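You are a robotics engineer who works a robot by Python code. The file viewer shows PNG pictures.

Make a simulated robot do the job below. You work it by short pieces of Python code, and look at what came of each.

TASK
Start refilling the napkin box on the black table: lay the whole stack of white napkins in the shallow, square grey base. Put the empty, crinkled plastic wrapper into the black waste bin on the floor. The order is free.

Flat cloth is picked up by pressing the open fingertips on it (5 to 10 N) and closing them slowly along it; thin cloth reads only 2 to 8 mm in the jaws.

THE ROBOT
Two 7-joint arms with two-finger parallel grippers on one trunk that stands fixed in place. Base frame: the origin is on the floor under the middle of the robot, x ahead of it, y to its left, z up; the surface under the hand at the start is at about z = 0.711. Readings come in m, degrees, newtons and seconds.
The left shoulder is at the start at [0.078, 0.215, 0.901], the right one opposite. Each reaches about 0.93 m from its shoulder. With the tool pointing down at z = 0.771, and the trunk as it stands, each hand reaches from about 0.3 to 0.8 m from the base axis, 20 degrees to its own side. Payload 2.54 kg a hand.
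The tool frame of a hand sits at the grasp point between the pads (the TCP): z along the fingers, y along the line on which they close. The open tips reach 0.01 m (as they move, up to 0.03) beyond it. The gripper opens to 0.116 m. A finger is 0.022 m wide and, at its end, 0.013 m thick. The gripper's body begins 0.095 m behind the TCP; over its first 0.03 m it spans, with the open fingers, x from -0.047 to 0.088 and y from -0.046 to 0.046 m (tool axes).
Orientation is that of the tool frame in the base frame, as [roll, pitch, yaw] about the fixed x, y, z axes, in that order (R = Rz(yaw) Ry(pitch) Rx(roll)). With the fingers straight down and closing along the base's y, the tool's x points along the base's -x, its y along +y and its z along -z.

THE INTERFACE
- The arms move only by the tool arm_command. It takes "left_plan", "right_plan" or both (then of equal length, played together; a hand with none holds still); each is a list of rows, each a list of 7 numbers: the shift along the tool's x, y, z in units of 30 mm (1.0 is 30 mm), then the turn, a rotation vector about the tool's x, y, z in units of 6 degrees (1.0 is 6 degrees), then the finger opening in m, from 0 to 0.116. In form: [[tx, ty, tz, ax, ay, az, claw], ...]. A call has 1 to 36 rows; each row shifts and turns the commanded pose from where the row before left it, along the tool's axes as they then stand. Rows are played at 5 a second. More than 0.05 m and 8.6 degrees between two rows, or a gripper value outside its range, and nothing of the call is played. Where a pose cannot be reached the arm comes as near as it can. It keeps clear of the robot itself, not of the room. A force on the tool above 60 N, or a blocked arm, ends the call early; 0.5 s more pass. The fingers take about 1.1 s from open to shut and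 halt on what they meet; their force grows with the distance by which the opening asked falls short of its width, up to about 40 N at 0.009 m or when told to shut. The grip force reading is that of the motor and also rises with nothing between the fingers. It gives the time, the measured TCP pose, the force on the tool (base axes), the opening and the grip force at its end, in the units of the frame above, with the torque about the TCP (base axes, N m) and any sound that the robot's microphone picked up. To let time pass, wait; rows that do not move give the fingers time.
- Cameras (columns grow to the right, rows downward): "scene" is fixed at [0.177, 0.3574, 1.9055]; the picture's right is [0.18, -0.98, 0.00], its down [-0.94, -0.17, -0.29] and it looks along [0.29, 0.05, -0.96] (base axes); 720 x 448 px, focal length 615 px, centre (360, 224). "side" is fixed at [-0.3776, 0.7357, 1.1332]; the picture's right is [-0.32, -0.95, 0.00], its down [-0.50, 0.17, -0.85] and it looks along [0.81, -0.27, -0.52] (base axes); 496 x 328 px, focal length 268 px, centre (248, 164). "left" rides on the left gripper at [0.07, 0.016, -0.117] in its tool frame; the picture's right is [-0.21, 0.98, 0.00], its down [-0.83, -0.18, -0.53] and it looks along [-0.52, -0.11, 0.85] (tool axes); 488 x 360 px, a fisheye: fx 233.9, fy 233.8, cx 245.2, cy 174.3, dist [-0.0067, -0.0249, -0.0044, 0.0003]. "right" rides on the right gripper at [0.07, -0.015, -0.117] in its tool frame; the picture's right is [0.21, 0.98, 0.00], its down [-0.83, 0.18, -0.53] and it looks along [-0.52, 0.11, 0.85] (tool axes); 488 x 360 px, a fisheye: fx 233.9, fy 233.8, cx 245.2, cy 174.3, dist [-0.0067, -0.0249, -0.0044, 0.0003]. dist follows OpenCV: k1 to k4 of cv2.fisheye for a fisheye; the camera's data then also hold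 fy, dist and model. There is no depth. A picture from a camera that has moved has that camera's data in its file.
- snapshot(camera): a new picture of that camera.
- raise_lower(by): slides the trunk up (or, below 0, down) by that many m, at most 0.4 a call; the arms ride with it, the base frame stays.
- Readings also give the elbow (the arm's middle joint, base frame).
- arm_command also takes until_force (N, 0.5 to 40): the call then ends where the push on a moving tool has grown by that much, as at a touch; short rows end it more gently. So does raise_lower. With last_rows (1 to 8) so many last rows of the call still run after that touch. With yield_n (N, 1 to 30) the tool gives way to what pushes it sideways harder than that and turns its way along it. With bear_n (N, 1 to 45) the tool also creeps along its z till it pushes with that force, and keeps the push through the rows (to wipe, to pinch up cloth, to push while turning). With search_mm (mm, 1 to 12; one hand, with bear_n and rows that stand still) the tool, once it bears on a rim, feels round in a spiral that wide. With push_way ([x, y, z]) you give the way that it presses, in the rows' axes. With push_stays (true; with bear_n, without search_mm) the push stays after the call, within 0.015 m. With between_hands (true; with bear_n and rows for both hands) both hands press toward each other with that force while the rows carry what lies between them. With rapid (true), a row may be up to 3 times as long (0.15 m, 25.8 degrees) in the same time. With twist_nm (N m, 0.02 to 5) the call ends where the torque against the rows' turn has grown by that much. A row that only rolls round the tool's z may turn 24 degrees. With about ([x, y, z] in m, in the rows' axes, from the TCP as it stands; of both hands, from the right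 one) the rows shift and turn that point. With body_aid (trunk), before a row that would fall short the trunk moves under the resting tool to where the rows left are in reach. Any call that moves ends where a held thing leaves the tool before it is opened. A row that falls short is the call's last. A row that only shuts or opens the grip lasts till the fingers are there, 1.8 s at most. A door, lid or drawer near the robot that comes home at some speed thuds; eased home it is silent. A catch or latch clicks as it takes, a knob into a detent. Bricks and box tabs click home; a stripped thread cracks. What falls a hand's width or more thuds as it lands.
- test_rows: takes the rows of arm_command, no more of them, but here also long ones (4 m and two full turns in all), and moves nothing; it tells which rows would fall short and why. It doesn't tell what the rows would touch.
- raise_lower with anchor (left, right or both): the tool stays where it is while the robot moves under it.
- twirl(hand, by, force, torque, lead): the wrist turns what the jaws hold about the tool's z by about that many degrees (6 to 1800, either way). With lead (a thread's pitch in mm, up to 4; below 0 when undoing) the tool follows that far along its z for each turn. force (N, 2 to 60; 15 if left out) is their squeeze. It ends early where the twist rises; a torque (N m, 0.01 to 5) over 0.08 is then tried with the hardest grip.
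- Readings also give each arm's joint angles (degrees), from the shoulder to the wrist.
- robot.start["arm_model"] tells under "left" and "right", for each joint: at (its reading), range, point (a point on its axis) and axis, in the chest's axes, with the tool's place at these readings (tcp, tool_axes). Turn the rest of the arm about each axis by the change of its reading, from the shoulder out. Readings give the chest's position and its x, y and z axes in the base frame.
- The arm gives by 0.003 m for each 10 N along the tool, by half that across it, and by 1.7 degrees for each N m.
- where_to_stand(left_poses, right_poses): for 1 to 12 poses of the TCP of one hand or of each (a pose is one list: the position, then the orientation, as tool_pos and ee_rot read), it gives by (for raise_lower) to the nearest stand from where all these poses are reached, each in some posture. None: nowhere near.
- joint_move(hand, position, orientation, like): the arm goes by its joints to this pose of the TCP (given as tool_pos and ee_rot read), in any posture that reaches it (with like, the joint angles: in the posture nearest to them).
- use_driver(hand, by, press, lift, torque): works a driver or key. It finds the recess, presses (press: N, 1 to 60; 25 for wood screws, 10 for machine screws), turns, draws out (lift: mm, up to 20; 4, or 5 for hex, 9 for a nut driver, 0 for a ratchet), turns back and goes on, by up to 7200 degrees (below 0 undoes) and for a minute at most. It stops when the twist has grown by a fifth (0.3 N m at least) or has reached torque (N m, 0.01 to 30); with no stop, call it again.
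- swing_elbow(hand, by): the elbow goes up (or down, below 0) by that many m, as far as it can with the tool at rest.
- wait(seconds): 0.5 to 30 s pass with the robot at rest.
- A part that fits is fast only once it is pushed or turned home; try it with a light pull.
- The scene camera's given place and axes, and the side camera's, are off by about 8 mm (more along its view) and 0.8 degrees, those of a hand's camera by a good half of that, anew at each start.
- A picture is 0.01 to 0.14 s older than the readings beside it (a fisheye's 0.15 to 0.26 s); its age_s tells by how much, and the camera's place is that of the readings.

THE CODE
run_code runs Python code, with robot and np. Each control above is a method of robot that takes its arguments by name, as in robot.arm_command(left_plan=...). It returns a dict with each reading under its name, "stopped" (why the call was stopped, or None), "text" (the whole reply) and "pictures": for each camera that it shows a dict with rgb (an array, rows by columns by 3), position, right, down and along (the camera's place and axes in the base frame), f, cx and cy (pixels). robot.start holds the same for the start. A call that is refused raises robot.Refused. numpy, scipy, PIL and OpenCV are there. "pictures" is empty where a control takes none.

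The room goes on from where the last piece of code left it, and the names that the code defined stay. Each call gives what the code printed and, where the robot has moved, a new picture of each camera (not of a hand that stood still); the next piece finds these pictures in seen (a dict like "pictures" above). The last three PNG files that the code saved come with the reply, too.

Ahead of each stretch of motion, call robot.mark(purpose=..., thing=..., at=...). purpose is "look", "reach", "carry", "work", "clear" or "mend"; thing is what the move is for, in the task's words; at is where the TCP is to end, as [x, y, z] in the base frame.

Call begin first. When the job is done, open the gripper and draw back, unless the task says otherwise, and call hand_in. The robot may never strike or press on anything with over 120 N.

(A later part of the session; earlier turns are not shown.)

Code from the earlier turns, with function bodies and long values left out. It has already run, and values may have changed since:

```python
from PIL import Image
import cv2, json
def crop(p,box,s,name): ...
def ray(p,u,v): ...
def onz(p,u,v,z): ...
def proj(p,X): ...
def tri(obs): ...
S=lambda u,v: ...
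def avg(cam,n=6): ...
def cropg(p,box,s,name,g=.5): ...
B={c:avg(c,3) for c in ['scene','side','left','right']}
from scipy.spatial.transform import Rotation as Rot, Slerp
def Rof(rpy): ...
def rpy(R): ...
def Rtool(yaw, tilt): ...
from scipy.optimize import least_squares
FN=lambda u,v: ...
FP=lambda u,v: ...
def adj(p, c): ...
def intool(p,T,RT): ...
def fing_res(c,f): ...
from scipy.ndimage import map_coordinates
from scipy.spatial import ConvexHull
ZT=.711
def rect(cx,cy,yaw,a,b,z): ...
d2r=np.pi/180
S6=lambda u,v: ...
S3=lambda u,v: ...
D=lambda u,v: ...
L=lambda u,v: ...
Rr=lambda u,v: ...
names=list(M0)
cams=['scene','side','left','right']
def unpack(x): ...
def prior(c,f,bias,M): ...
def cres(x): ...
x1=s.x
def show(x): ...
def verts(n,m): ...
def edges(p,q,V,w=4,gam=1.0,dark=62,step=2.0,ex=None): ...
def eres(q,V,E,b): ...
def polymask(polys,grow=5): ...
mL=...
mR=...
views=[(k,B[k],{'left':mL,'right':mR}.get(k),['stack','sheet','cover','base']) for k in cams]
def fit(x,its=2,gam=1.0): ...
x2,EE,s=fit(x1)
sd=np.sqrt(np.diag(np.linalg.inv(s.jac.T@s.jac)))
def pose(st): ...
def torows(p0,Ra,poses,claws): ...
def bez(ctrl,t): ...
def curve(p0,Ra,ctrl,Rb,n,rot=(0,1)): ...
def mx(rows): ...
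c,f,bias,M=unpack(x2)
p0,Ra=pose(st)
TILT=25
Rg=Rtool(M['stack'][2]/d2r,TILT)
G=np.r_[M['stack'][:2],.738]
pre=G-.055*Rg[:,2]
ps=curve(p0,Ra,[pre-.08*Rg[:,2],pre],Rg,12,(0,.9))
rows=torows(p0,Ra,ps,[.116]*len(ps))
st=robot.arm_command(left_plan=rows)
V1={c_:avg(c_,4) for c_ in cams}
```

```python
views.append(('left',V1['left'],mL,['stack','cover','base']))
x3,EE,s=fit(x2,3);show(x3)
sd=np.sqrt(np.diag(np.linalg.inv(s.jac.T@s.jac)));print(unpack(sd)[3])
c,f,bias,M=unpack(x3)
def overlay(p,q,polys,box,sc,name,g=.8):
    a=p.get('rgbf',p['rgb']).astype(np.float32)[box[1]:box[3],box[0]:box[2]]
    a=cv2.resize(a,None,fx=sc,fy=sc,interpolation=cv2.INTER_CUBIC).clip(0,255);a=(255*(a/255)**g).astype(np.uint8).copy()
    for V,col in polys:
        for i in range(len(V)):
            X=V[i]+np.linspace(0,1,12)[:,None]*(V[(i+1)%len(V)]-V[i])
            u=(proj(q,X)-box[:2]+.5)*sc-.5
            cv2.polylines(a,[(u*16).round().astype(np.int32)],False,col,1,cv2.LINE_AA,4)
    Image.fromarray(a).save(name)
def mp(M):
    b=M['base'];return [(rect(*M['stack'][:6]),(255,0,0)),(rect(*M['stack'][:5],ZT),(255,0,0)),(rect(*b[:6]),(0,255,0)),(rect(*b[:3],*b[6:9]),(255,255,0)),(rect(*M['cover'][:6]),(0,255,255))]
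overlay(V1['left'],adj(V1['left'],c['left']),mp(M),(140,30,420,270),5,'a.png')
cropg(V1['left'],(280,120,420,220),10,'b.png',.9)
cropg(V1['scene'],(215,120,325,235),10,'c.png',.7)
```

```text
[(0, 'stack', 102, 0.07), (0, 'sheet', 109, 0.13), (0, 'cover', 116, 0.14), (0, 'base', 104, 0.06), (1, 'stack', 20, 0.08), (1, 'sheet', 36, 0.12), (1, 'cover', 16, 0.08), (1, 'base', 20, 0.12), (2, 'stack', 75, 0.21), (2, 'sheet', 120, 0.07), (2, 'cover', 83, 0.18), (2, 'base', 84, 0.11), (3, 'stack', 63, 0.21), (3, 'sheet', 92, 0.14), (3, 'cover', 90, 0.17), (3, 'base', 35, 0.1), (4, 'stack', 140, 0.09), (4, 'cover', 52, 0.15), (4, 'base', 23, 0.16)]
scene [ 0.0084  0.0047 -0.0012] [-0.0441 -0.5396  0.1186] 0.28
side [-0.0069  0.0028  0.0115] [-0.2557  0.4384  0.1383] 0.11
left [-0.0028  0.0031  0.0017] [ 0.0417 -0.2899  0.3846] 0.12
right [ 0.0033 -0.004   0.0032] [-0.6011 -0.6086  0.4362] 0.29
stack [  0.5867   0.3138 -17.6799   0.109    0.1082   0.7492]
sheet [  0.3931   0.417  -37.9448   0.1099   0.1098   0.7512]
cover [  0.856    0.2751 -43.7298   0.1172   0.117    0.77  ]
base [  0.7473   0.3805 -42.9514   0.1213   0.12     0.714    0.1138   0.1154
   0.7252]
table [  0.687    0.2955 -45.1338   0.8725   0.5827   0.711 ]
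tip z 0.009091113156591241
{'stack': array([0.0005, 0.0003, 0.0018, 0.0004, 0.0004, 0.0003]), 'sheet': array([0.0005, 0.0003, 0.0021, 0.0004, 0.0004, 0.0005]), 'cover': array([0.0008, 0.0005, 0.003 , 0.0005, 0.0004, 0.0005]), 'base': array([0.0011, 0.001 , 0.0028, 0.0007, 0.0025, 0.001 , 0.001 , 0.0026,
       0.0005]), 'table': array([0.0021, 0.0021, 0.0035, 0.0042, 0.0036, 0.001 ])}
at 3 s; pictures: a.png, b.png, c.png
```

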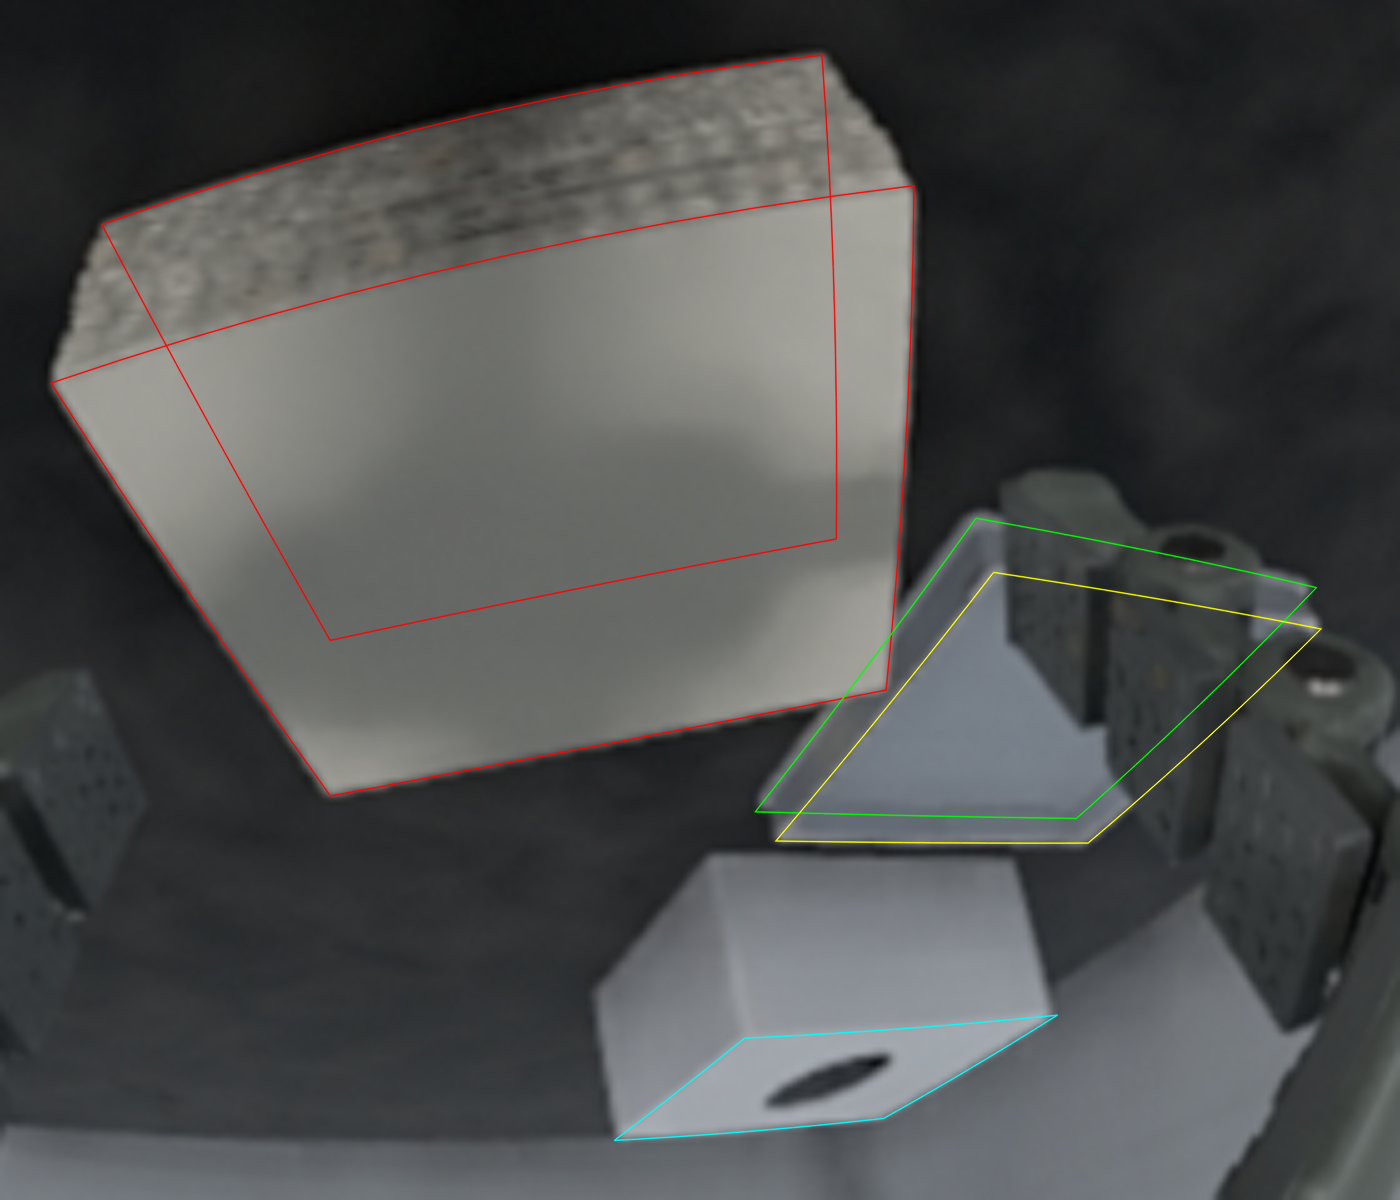

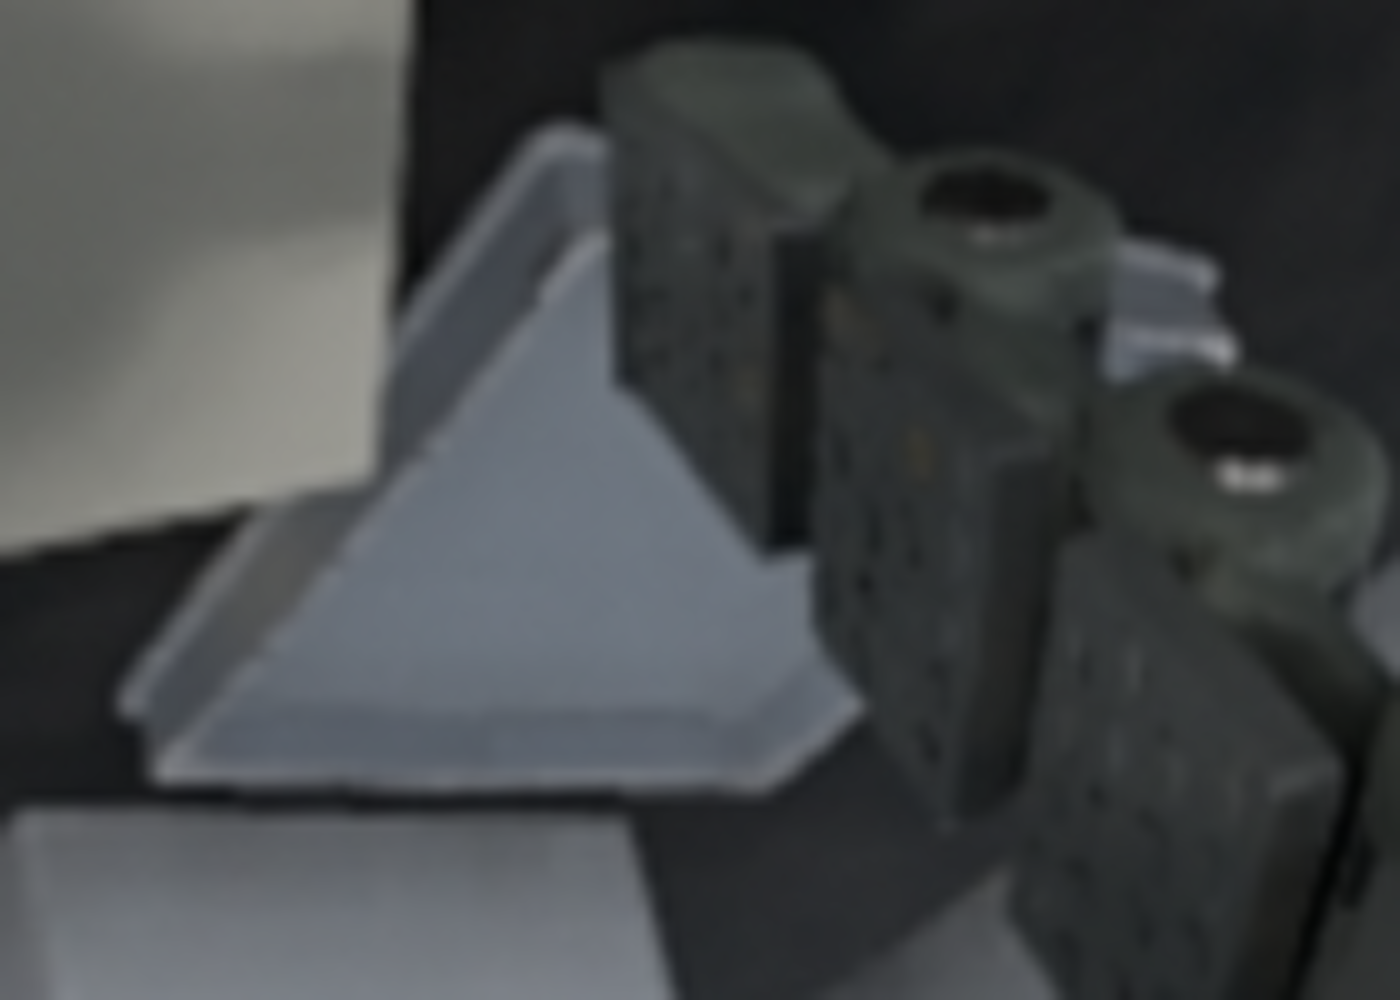

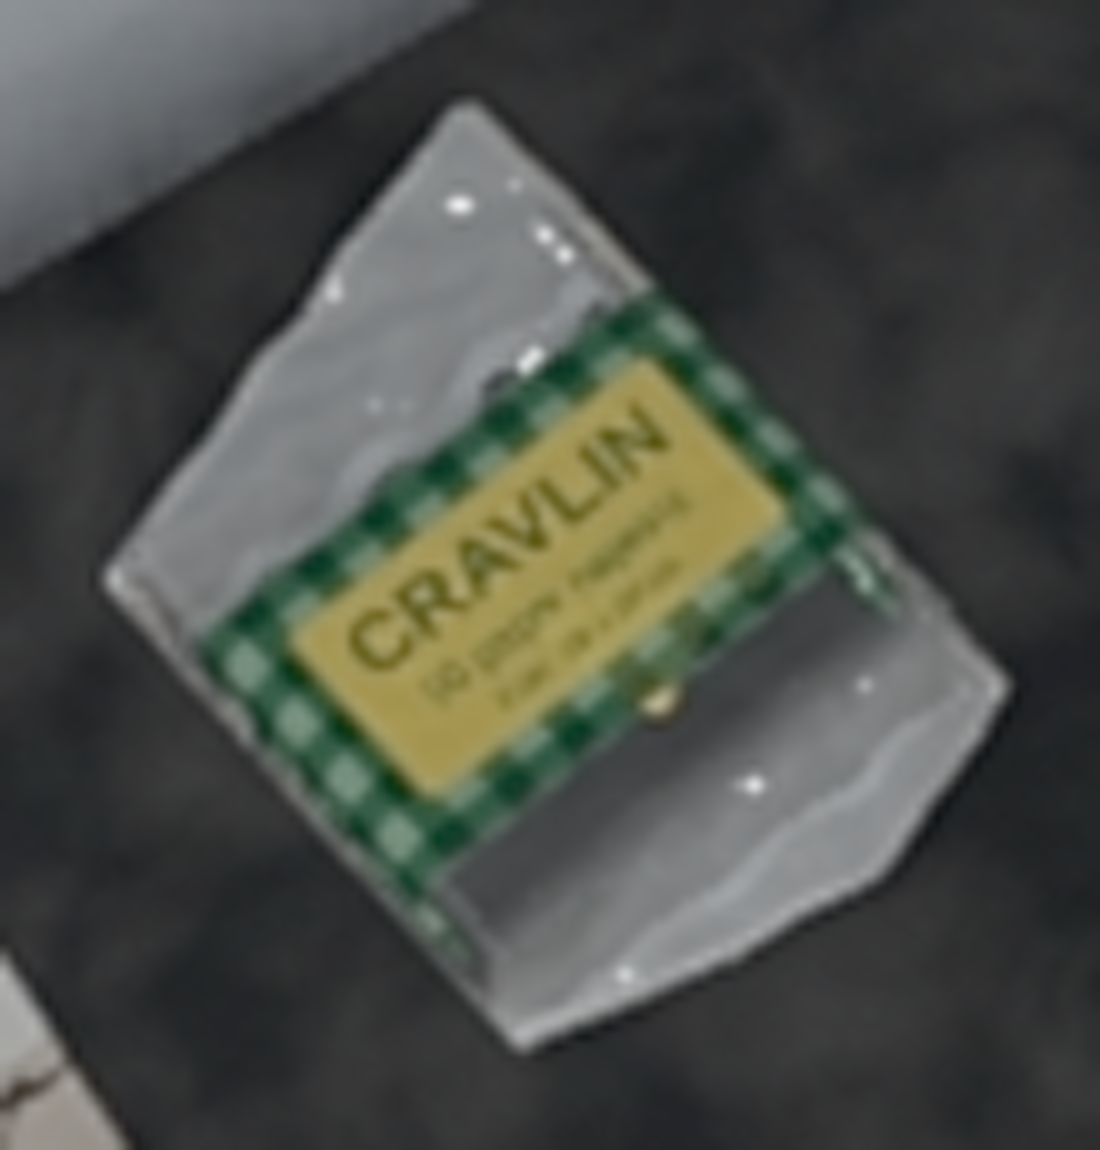

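```python
p0,Ra=pose(st)
print((rect(*M['stack'][:6])-p0)@Ra)
Rg=Rtool(M['stack'][2]/d2r,TILT);G=np.r_[M['stack'][:2],.739]
ps=curve(p0,Ra,[G-.035*Rg[:,2],G],Rg,7,(0,.5));rows=torows(p0,Ra,ps,[.116]*len(ps));print(mx(rows),G)
robot.mark(purpose='reach',thing='stack of white napkins',at=G.tolist())
def brief(st): print({k:st[k] for k in('stopped','time_s','left_tool_pos','left_ee_rot','left_contact_force','left_moment','left_width','left_finger_force')},[l for l in st['text'].split('\n') if 'sound' in l or 'heard' in l])
st=robot.arm_command(left_plan=rows,until_force=5);brief(st)
if not st['stopped']:
    V2=avg('left',3);st2=st
    st=robot.arm_command(left_plan=[[0,0,0,0,0,0,.104]]*2);brief(st)
    V3=avg('left',3);st3=st
    overlay(V3,adj(V3,c['left']),mp(M),(0,0,488,360),3,'a.png')
```

```text
[[-0.0506  0.0522  0.067 ]
 [-0.0505 -0.0561  0.0666]
 [ 0.0483 -0.0557  0.0205]
 [ 0.0482  0.0525  0.021 ]]
(7, np.float64(11.3), np.float64(0.1)) [0.5867 0.3138 0.739 ]
{'stopped': None, 'time_s': 6.1, 'left_tool_pos': [0.585, 0.3145, 0.7394], 'left_ee_rot': [179.8, 25.0, 162.4], 'left_contact_force': [0.5, -0.4, 0.2], 'left_moment': [0.0, 0.0, -0.01], 'left_width': 0.1162, 'left_finger_force': 0.1} []
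{'stopped': None, 'time_s': 7.1, 'left_tool_pos': [0.5859, 0.3135, 0.739], 'left_ee_rot': [179.7, 25.1, 162.3], 'left_contact_force': [0.2, -0.4, 2.4], 'left_moment': [0.01, -0.02, 0.0], 'left_width': 0.105, 'left_finger_force': 3.6} []
at 7 s; pictures: scene, left, side, a.png
```

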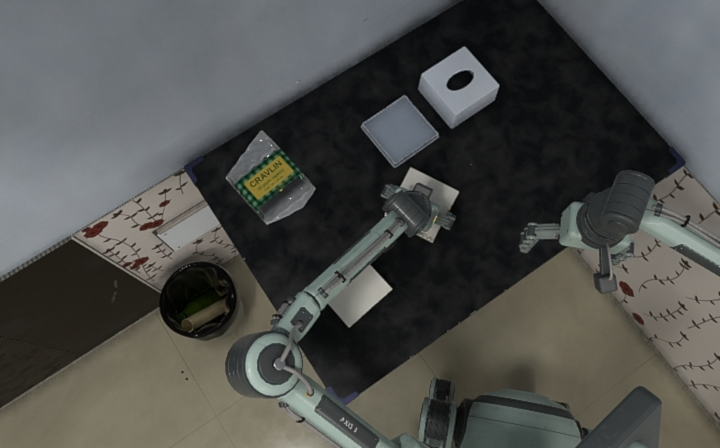

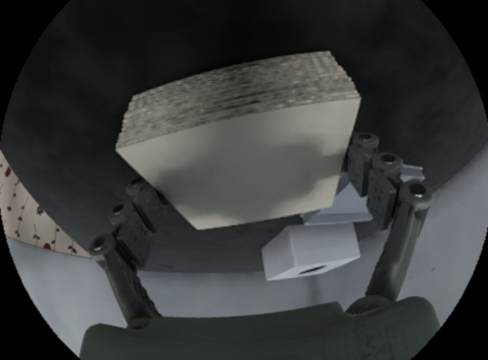

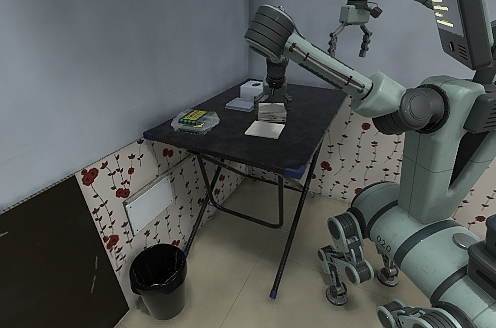

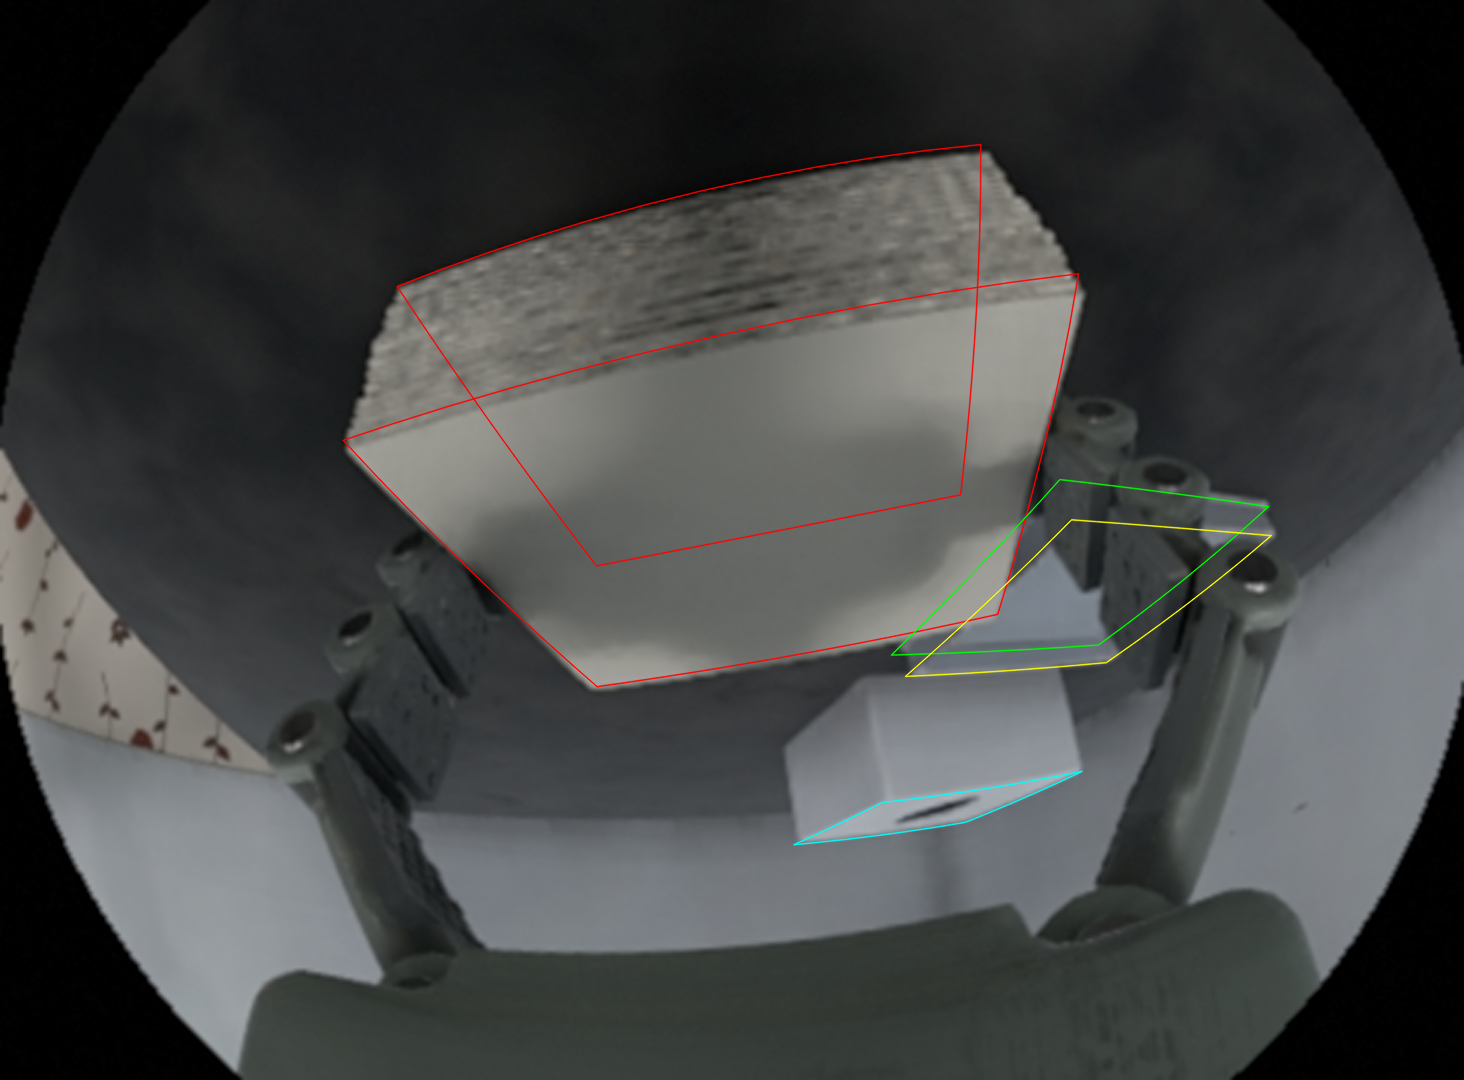

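```python
p0,Ra=pose(st);CL=.100
up=p0+[.004,.002,.035]
robot.mark(purpose='carry',thing='stack of white napkins',at=[*M['base'][:2].tolist(),.742])
ps=curve(p0,Ra,[p0+[0,0,.025],up],Ra,4);rows=[[0,0,0,0,0,0,CL]]*2+torows(p0,Ra,ps,[CL]*len(ps))
st=robot.arm_command(left_plan=rows);brief(st)
V4={c_:avg(c_,4) for c_ in cams};st4=st
cropg(V4['left'],(0,0,488,360),3,'a.png',.8)
cropg(V4['side'],(200,60,320,150),9,'b.png',.8)
cropg(V4['right'],(240,110,440,310),5,'c.png',.8)
```

```text
{'stopped': None, 'time_s': 9.2, 'left_tool_pos': [0.5893, 0.3147, 0.7732], 'left_ee_rot': [179.7, 25.1, 162.3], 'left_contact_force': [0.5, 0.7, -0.4], 'left_moment': [0.01, -0.01, -0.02], 'left_width': 0.1072, 'left_finger_force': 0.0} []
at 9 s; pictures: scene, left, side, a.png, b.png, c.png
```

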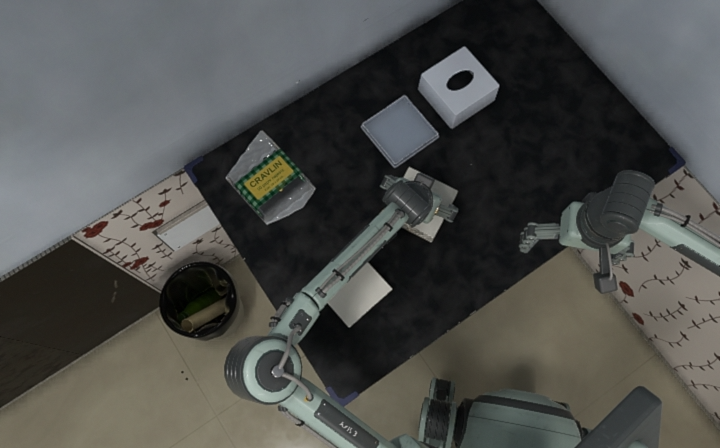

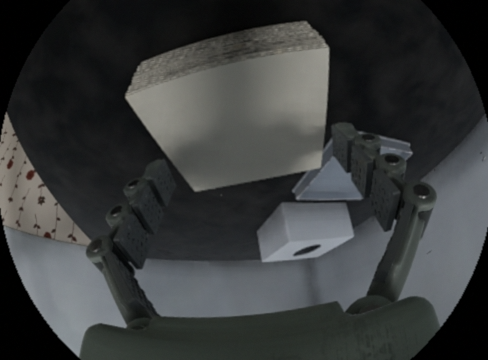

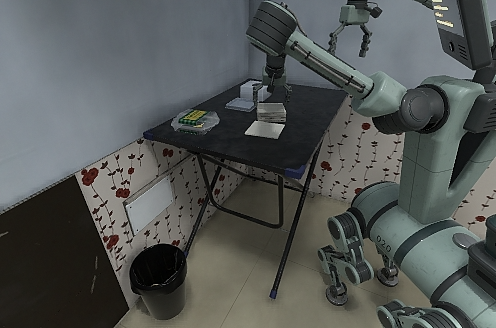

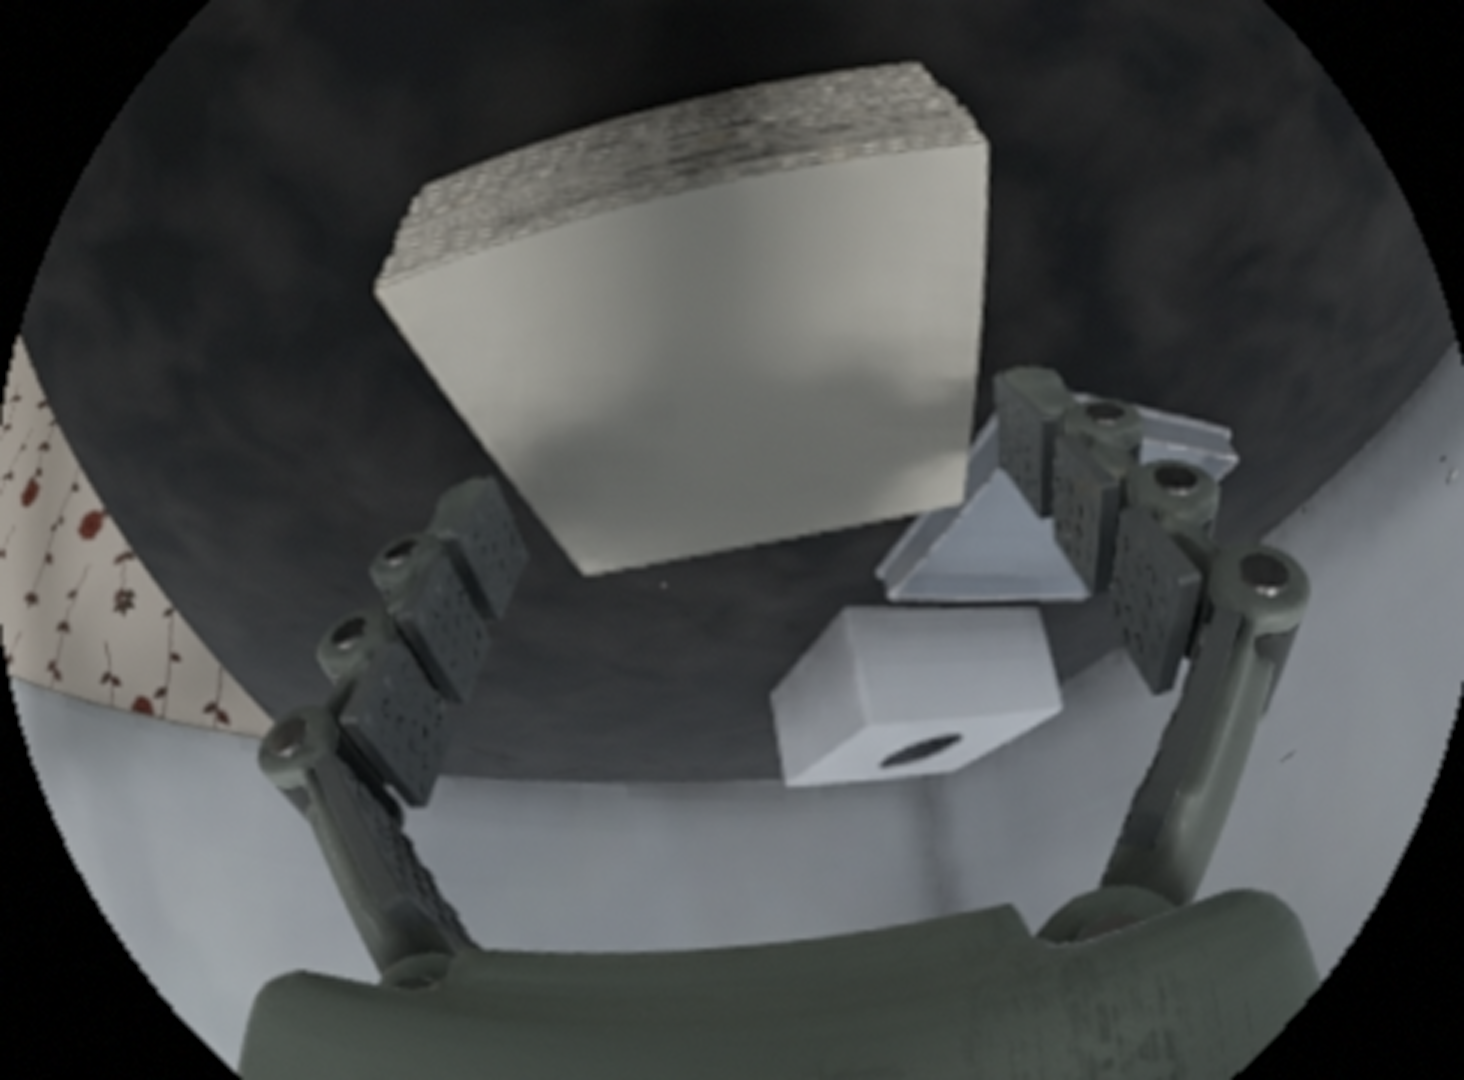

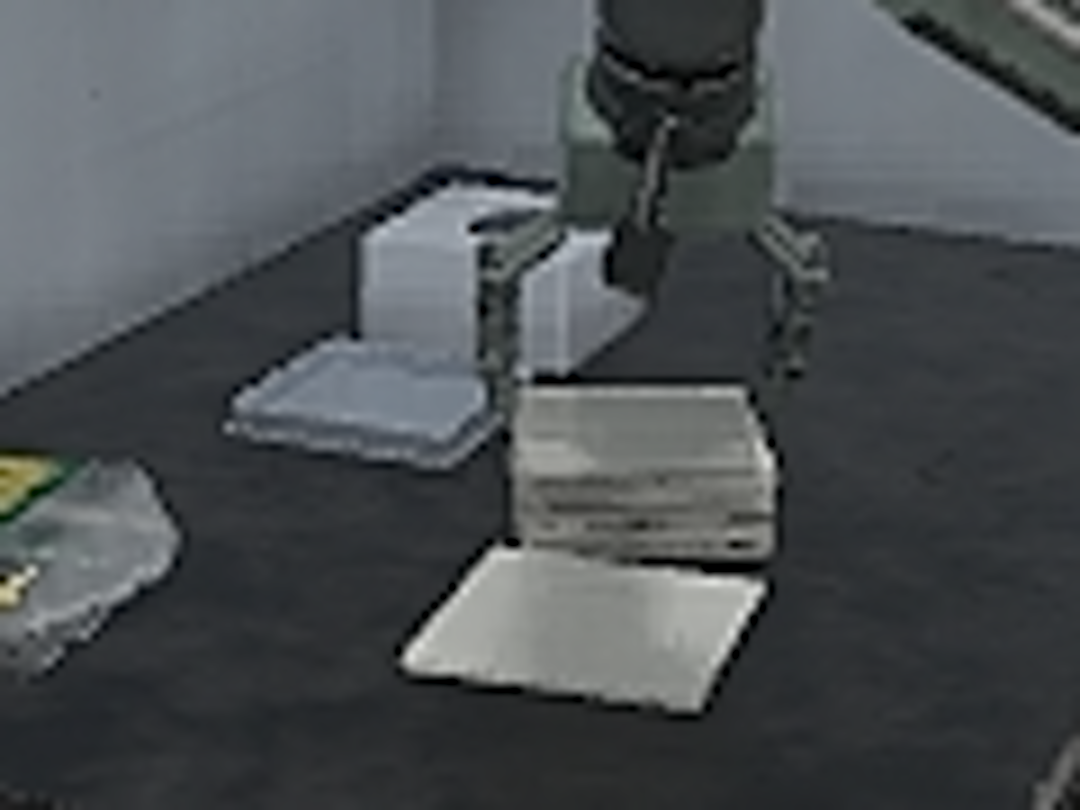

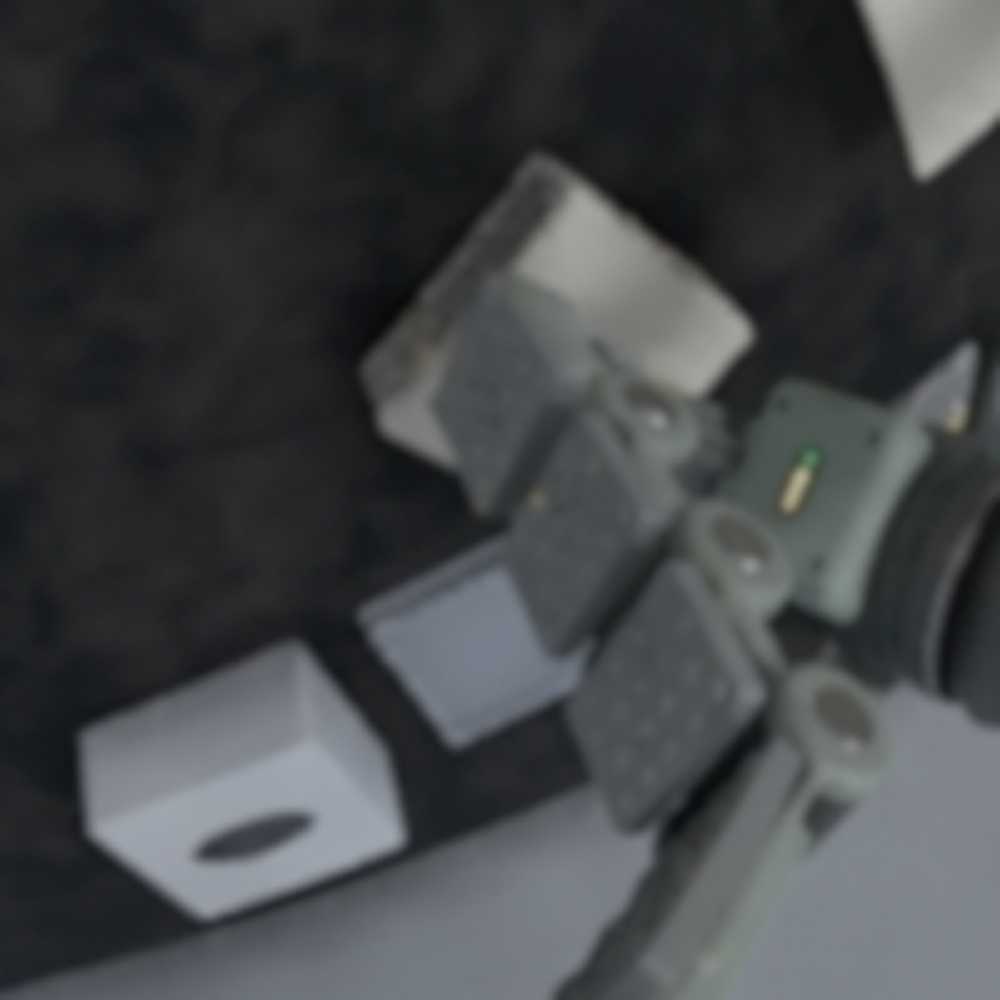

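```python
print(st['text']);print(np.array(rows))
print(st3['text'])
views.append(('left',V2,mL,['stack','cover']))
x4,EE,s=fit(x3,3);show(x4)
c,f,bias,M=unpack(x4)
overlay(V2,adj(V2,c['left']),mp(M),(90,10,440,300),4,'a.png')
overlay(V4['left'],adj(V4['left'],c['left']),mp(M),(90,10,440,300),4,'b.png')
```

```text
time_s: 9.2
left_tool_pos: [0.5893, 0.3147, 0.7732]
left_ee_rot: [179.7, 25.1, 162.3]
left_contact_force: [0.5, 0.7, -0.4]
left_moment: [0.01, -0.01, -0.02]
left_width: 0.1072
left_finger_force: 0.0
left_joint angles: [-31.1, 125.2, 27.3, 106.4, 109.6, -49.9, 16.1]
left_elbow: [0.2038, 0.4956, 1.0667]
right_tool_pos: [0.4737, 0.0829, 0.9556]
right_ee_rot: [179.8, 0.0, -179.9]
right_contact_force: [-0.2, -0.2, -0.5]
right_moment: [-0.01, 0.01, 0.06]
right_width: 0.1163
right_finger_force: 0.0
right_joint angles: [123.1, 5.2, -85.4, 74.2, 120.6, -105.0, 74.5]
right_elbow: [0.3696, -0.228, 1.0938]
left joints allow a turn about the tool's z of: [190.0, -170.0]
trunk travel left (down, up): [-0.137, 0.152]
chest position: [0.0481, -0.0001, 0.9001]
chest axes: [[1.0, 0.0, -0.0001], [0.0, 1.0, 0.0], [0.0001, 0.0, 1.0]]
[[ 0.      0.      0.      0.      0.      0.      0.1   ]
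 [ 0.      0.      0.      0.      0.      0.      0.1   ]
 [-0.0797  0.0022 -0.1668  0.     -0.      0.      0.1   ]
 [-0.1867  0.0174 -0.3608  0.      0.      0.      0.1   ]
 [-0.2125  0.0475 -0.343   0.      0.      0.      0.1   ]
 [-0.1127  0.0422 -0.1401  0.      0.      0.      0.1   ]]
time_s: 7.1
left_tool_pos: [0.5859, 0.3135, 0.739]
left_ee_rot: [179.7, 25.1, 162.3]
left_contact_force: [0.2, -0.4, 2.4]
left_mean force: [0.03, 0.3, 0.95]
left_moment: [0.01, -0.02, 0.0]
left_width: 0.105
left_finger_force: 3.6
left_joint angles: [-33.5, 125.0, 25.2, 108.6, 105.7, -45.5, 18.9]
left_elbow: [0.2097, 0.495, 1.0652]
right_tool_pos: [0.4735, 0.0828, 0.9557]
right_ee_rot: [179.8, 0.0, -179.9]
right_contact_force: [0.0, -0.4, 0.4]
right_mean force: [-0.01, -0.02, 0.05]
right_moment: [-0.01, 0.0, 0.0]
right_width: 0.1163
right_finger_force: 0.1
right_joint angles: [123.1, 5.2, -85.4, 74.3, 120.6, -105.0, 74.5]
right_elbow: [0.3696, -0.228, 1.0938]
left joints allow a turn about the tool's z of: [190.0, -170.0]
trunk travel left (down, up): [-0.137, 0.152]
chest position: [0.048, -0.0002, 0.9002]
chest axes: [[1.0, 0.0, 0.0002], [0.0, 1.0, 0.0001], [-0.0002, -0.0001, 1.0]]
[(0, 'stack', 102, 0.13), (0, 'sheet', 108, 0.13), (0, 'cover', 116, 0.12), (0, 'base', 104, 0.06), (1, 'stack', 20, 0.11), (1, 'sheet', 37, 0.13), (1, 'cover', 16, 0.05), (1, 'base', 20, 0.13), (2, 'stack', 75, 0.13), (2, 'sheet', 120, 0.09), (2, 'cover', 81, 0.19), (2, 'base', 82, 0.08), (3, 'stack', 63, 0.18), (3, 'sheet', 91, 0.15), (3, 'cover', 89, 0.14), (3, 'base', 35, 0.12), (4, 'stack', 141, 0.62), (4, 'cover', 52, 0.15), (4, 'base', 37, 0.17), (5, 'stack', 130, 0.43), (5, 'cover', 43, 0.24)]
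scene [ 0.0023  0.0124 -0.0003] [ 0.3278 -0.364   0.2314] 0.57
side [-0.0107  0.0071  0.011 ] [-0.0784  0.4995  0.259 ] 0.24
left [-0.0037  0.0002  0.0018] [-0.311   0.1437  0.855 ] 0.41
right [ 0.0065 -0.006   0.0029] [-0.7999 -0.7646  0.5774] 0.54
stack [  0.5863   0.3158 -17.6548   0.1081   0.107    0.7485]
sheet [  0.393    0.4198 -38.1375   0.1088   0.1087   0.7501]
cover [  0.8567   0.2766 -43.821    0.1164   0.1159   0.7697]
base [  0.748    0.3824 -43.1054   0.12     0.1201   0.7139   0.1124   0.1133
   0.7256]
table [  0.6875   0.2972 -45.2877   0.8739   0.5838   0.711 ]
tip z 0.012688042280443703
at 9 s; pictures: a.png, b.png
```

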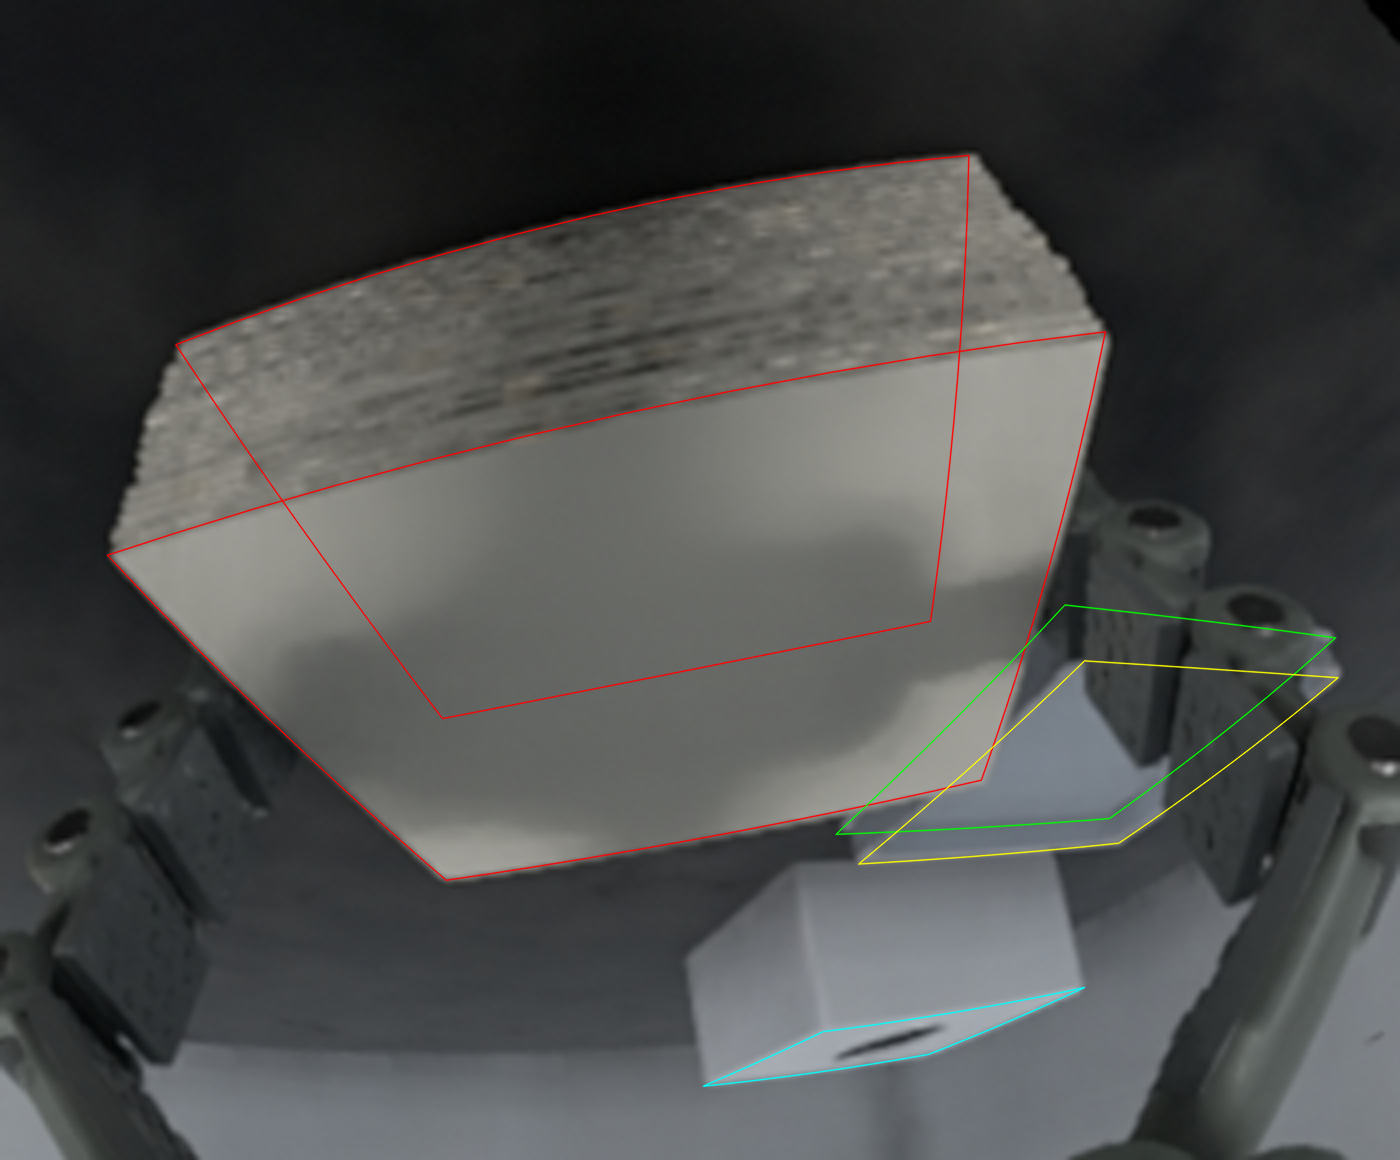

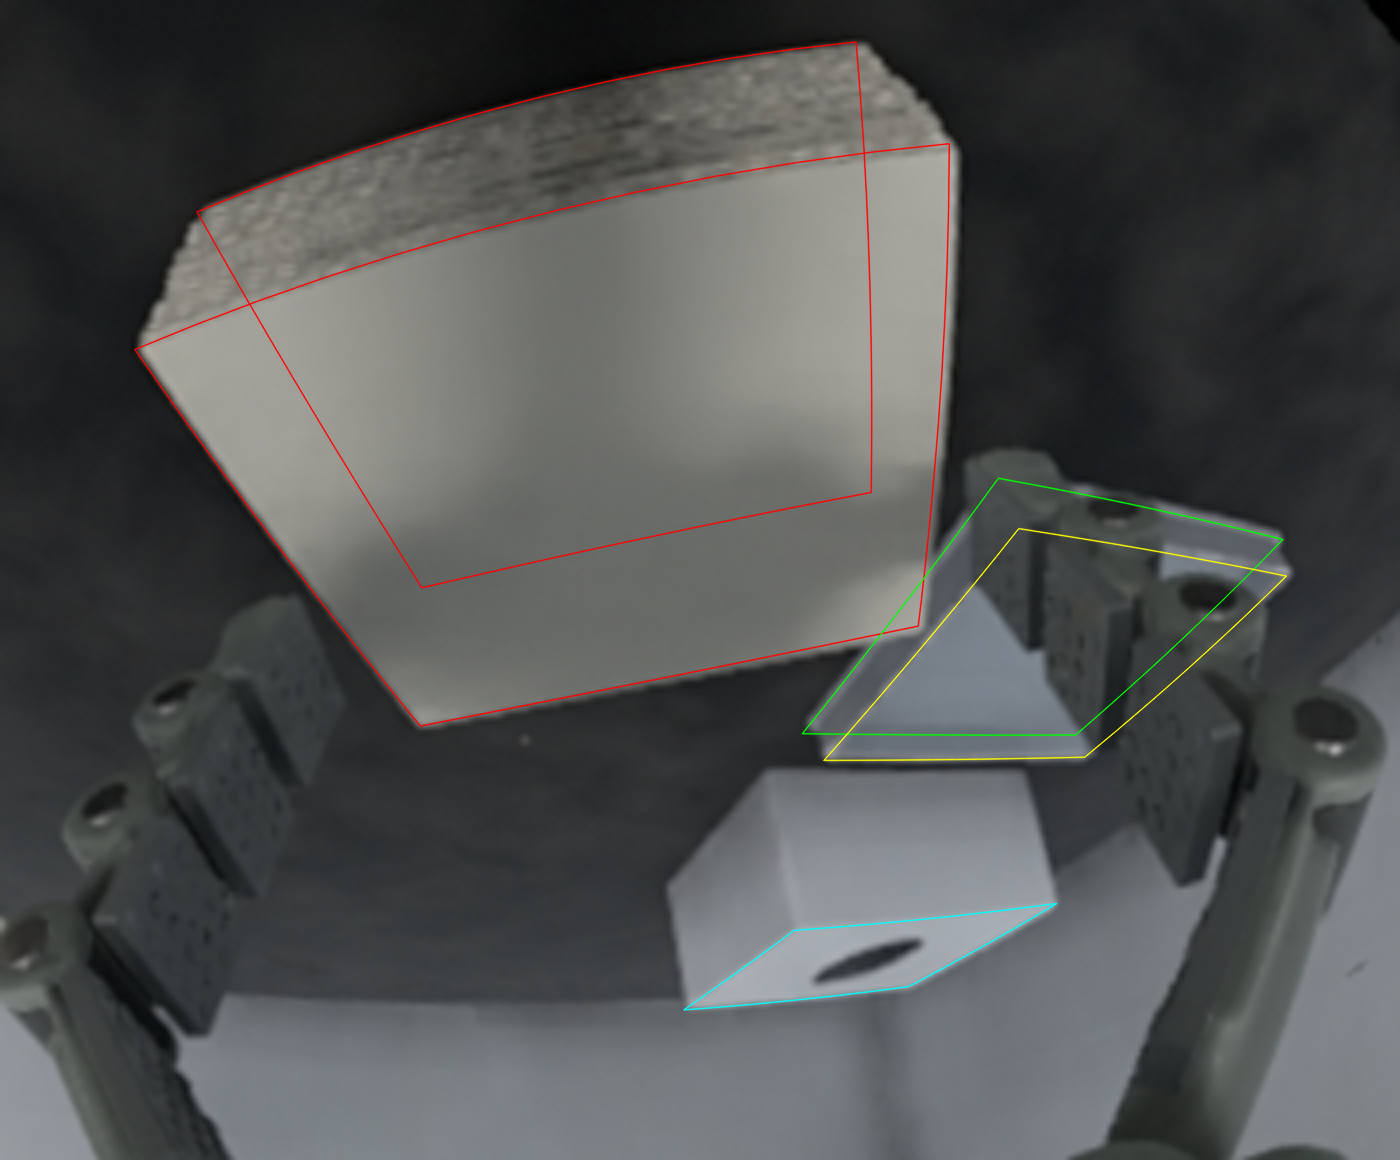

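```python
views.pop();c,f,bias,M=unpack(x3)
mL2=cv2.dilate(mL.astype(np.uint8),np.ones((9,21),np.uint8))>0
def fitobj(p,n,m,idx,ex,w=4):
    q=adj(p,c['left']);m=np.array(m,float)
    for it in range(4):
        E=edges(p,q,verts(n,m),ex=ex,w=8 if it<2 else w)
        def rs(v):
            mm=m.copy();mm[idx]=v;return eres(q,verts(n,mm),E,bias['left'])/.3
        s=least_squares(rs,m[idx],x_scale=.001,loss='soft_l1');m[idx]=s.x
    mm=m.copy();mm[2]/=d2r;print(n,mm,len(E),np.median(np.abs(s.fun))*.3)
    return m
for p in (V1['left'],V3,V4['left']):
    ms=fitobj(p,'stack',M['stack'],[0,1,2],mL2);fitobj(p,'stack',M['stack'],[0,1,2,3,4,5],mL2)
fitobj(V4['left'],'cover',M['cover'],[0,1],mL2)
overlay(V4['left'],adj(V4['left'],c['left']),mp({**M,'stack':ms}),(90,10,440,300),4,'b.png')
```

```text
stack [  0.5867   0.3139 -17.6641   0.109    0.1082   0.7492] 140 0.09384534759940481
stack [  0.5866   0.3139 -17.6578   0.1088   0.1082   0.7493] 141 0.08003833468099636
stack [  0.5877   0.3134 -18.6088   0.109    0.1082   0.7492] 123 0.5674277518708688
stack [  0.5882   0.3132 -18.344    0.11     0.1089   0.7497] 122 0.20956692203438024
stack [  0.5882   0.3149 -17.9636   0.109    0.1082   0.7492] 129 0.5207184927588275
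stack [  0.5886   0.3146 -17.7975   0.1098   0.1092   0.7493] 126 0.08739031536892393
cover [  0.8574   0.2763 -43.7298   0.1172   0.117    0.77  ] 53 0.202082970657449
at 9 s; pictures: b.png
```

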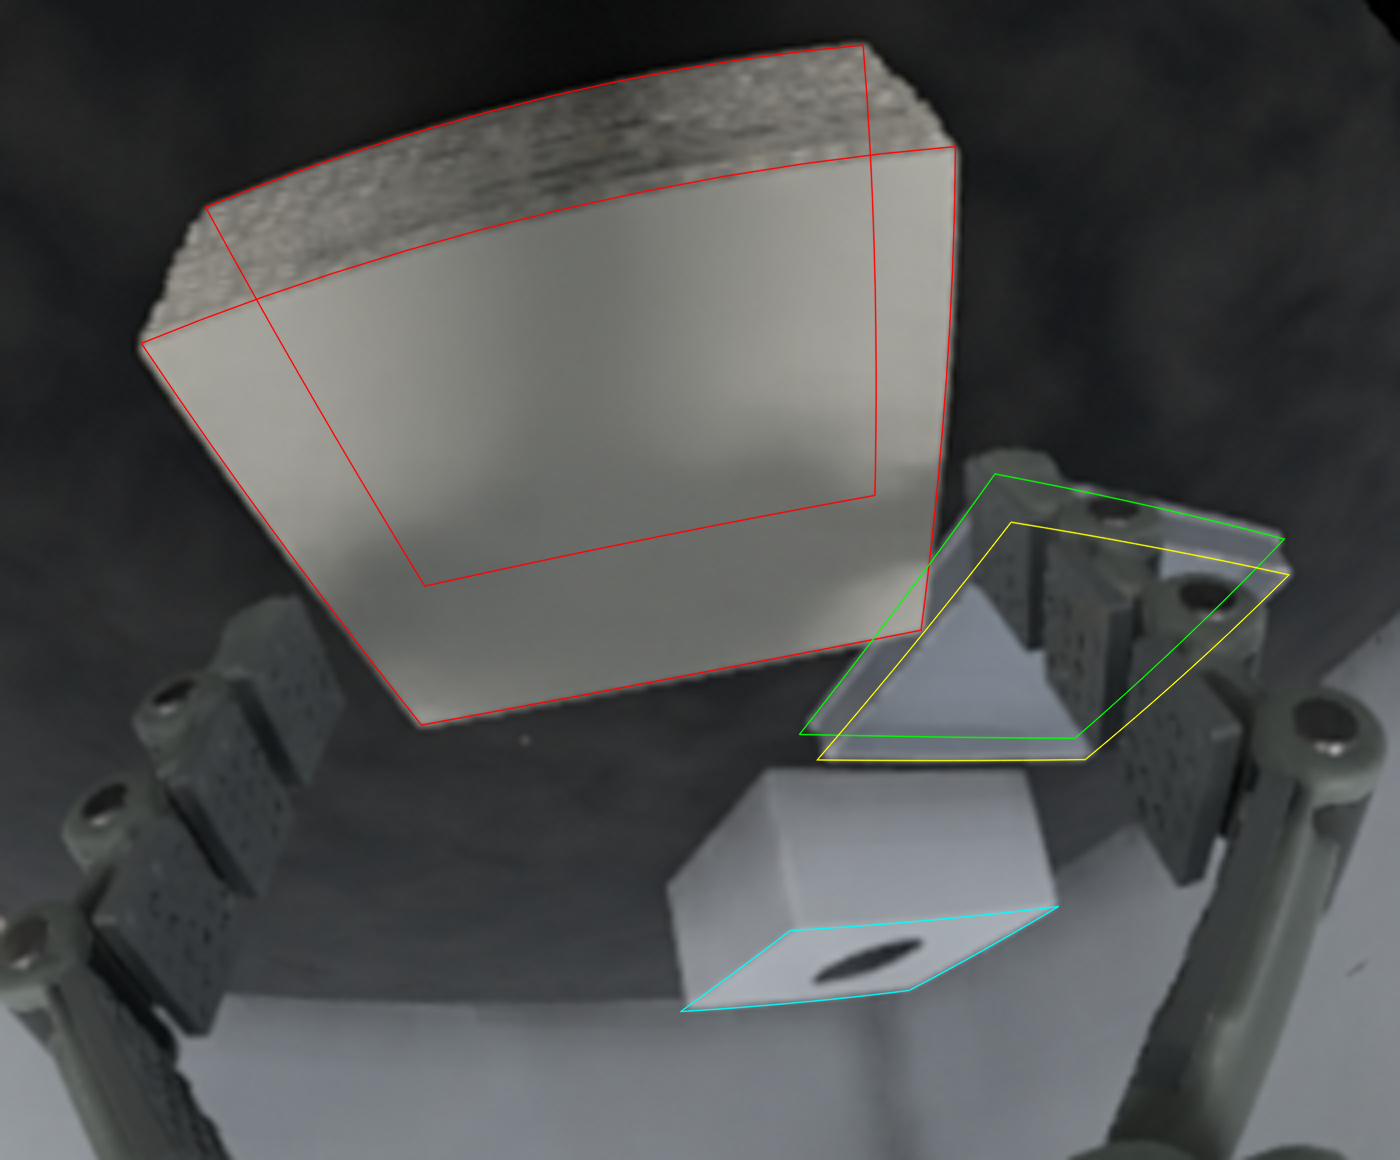

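```python
V5=avg('left',4);print(V5['position'],V4['left']['position'],V5['age_s'],np.abs(V5['rgbf']-V4['left']['rgbf']).mean())
ms=fitobj(V5,'stack',M['stack'],[0,1,2],mL2);ms=fitobj(V5,'stack',M['stack'],[0,1,2,3,4,5],mL2);fitobj(V5,'cover',M['cover'],[0,1],mL2)
print(robot.snapshot(camera='left').keys())
```

```text
[0.4862 0.3655 0.8489] [0.4862 0.3655 0.8489] 0.186 2.866366404826958
stack [  0.5882   0.3149 -17.9694   0.109    0.1082   0.7492] 130 0.5156669418708337
stack [  0.5886   0.3146 -17.797    0.1099   0.1092   0.7493] 126 0.08606364165754622
cover [  0.8574   0.2763 -43.7298   0.1172   0.117    0.77  ] 54 0.19912734742137955
dict_keys(['stopped', 'text', 'taken', 'pictures'])
at 9 s; pictures: none, as the robot has not moved
```

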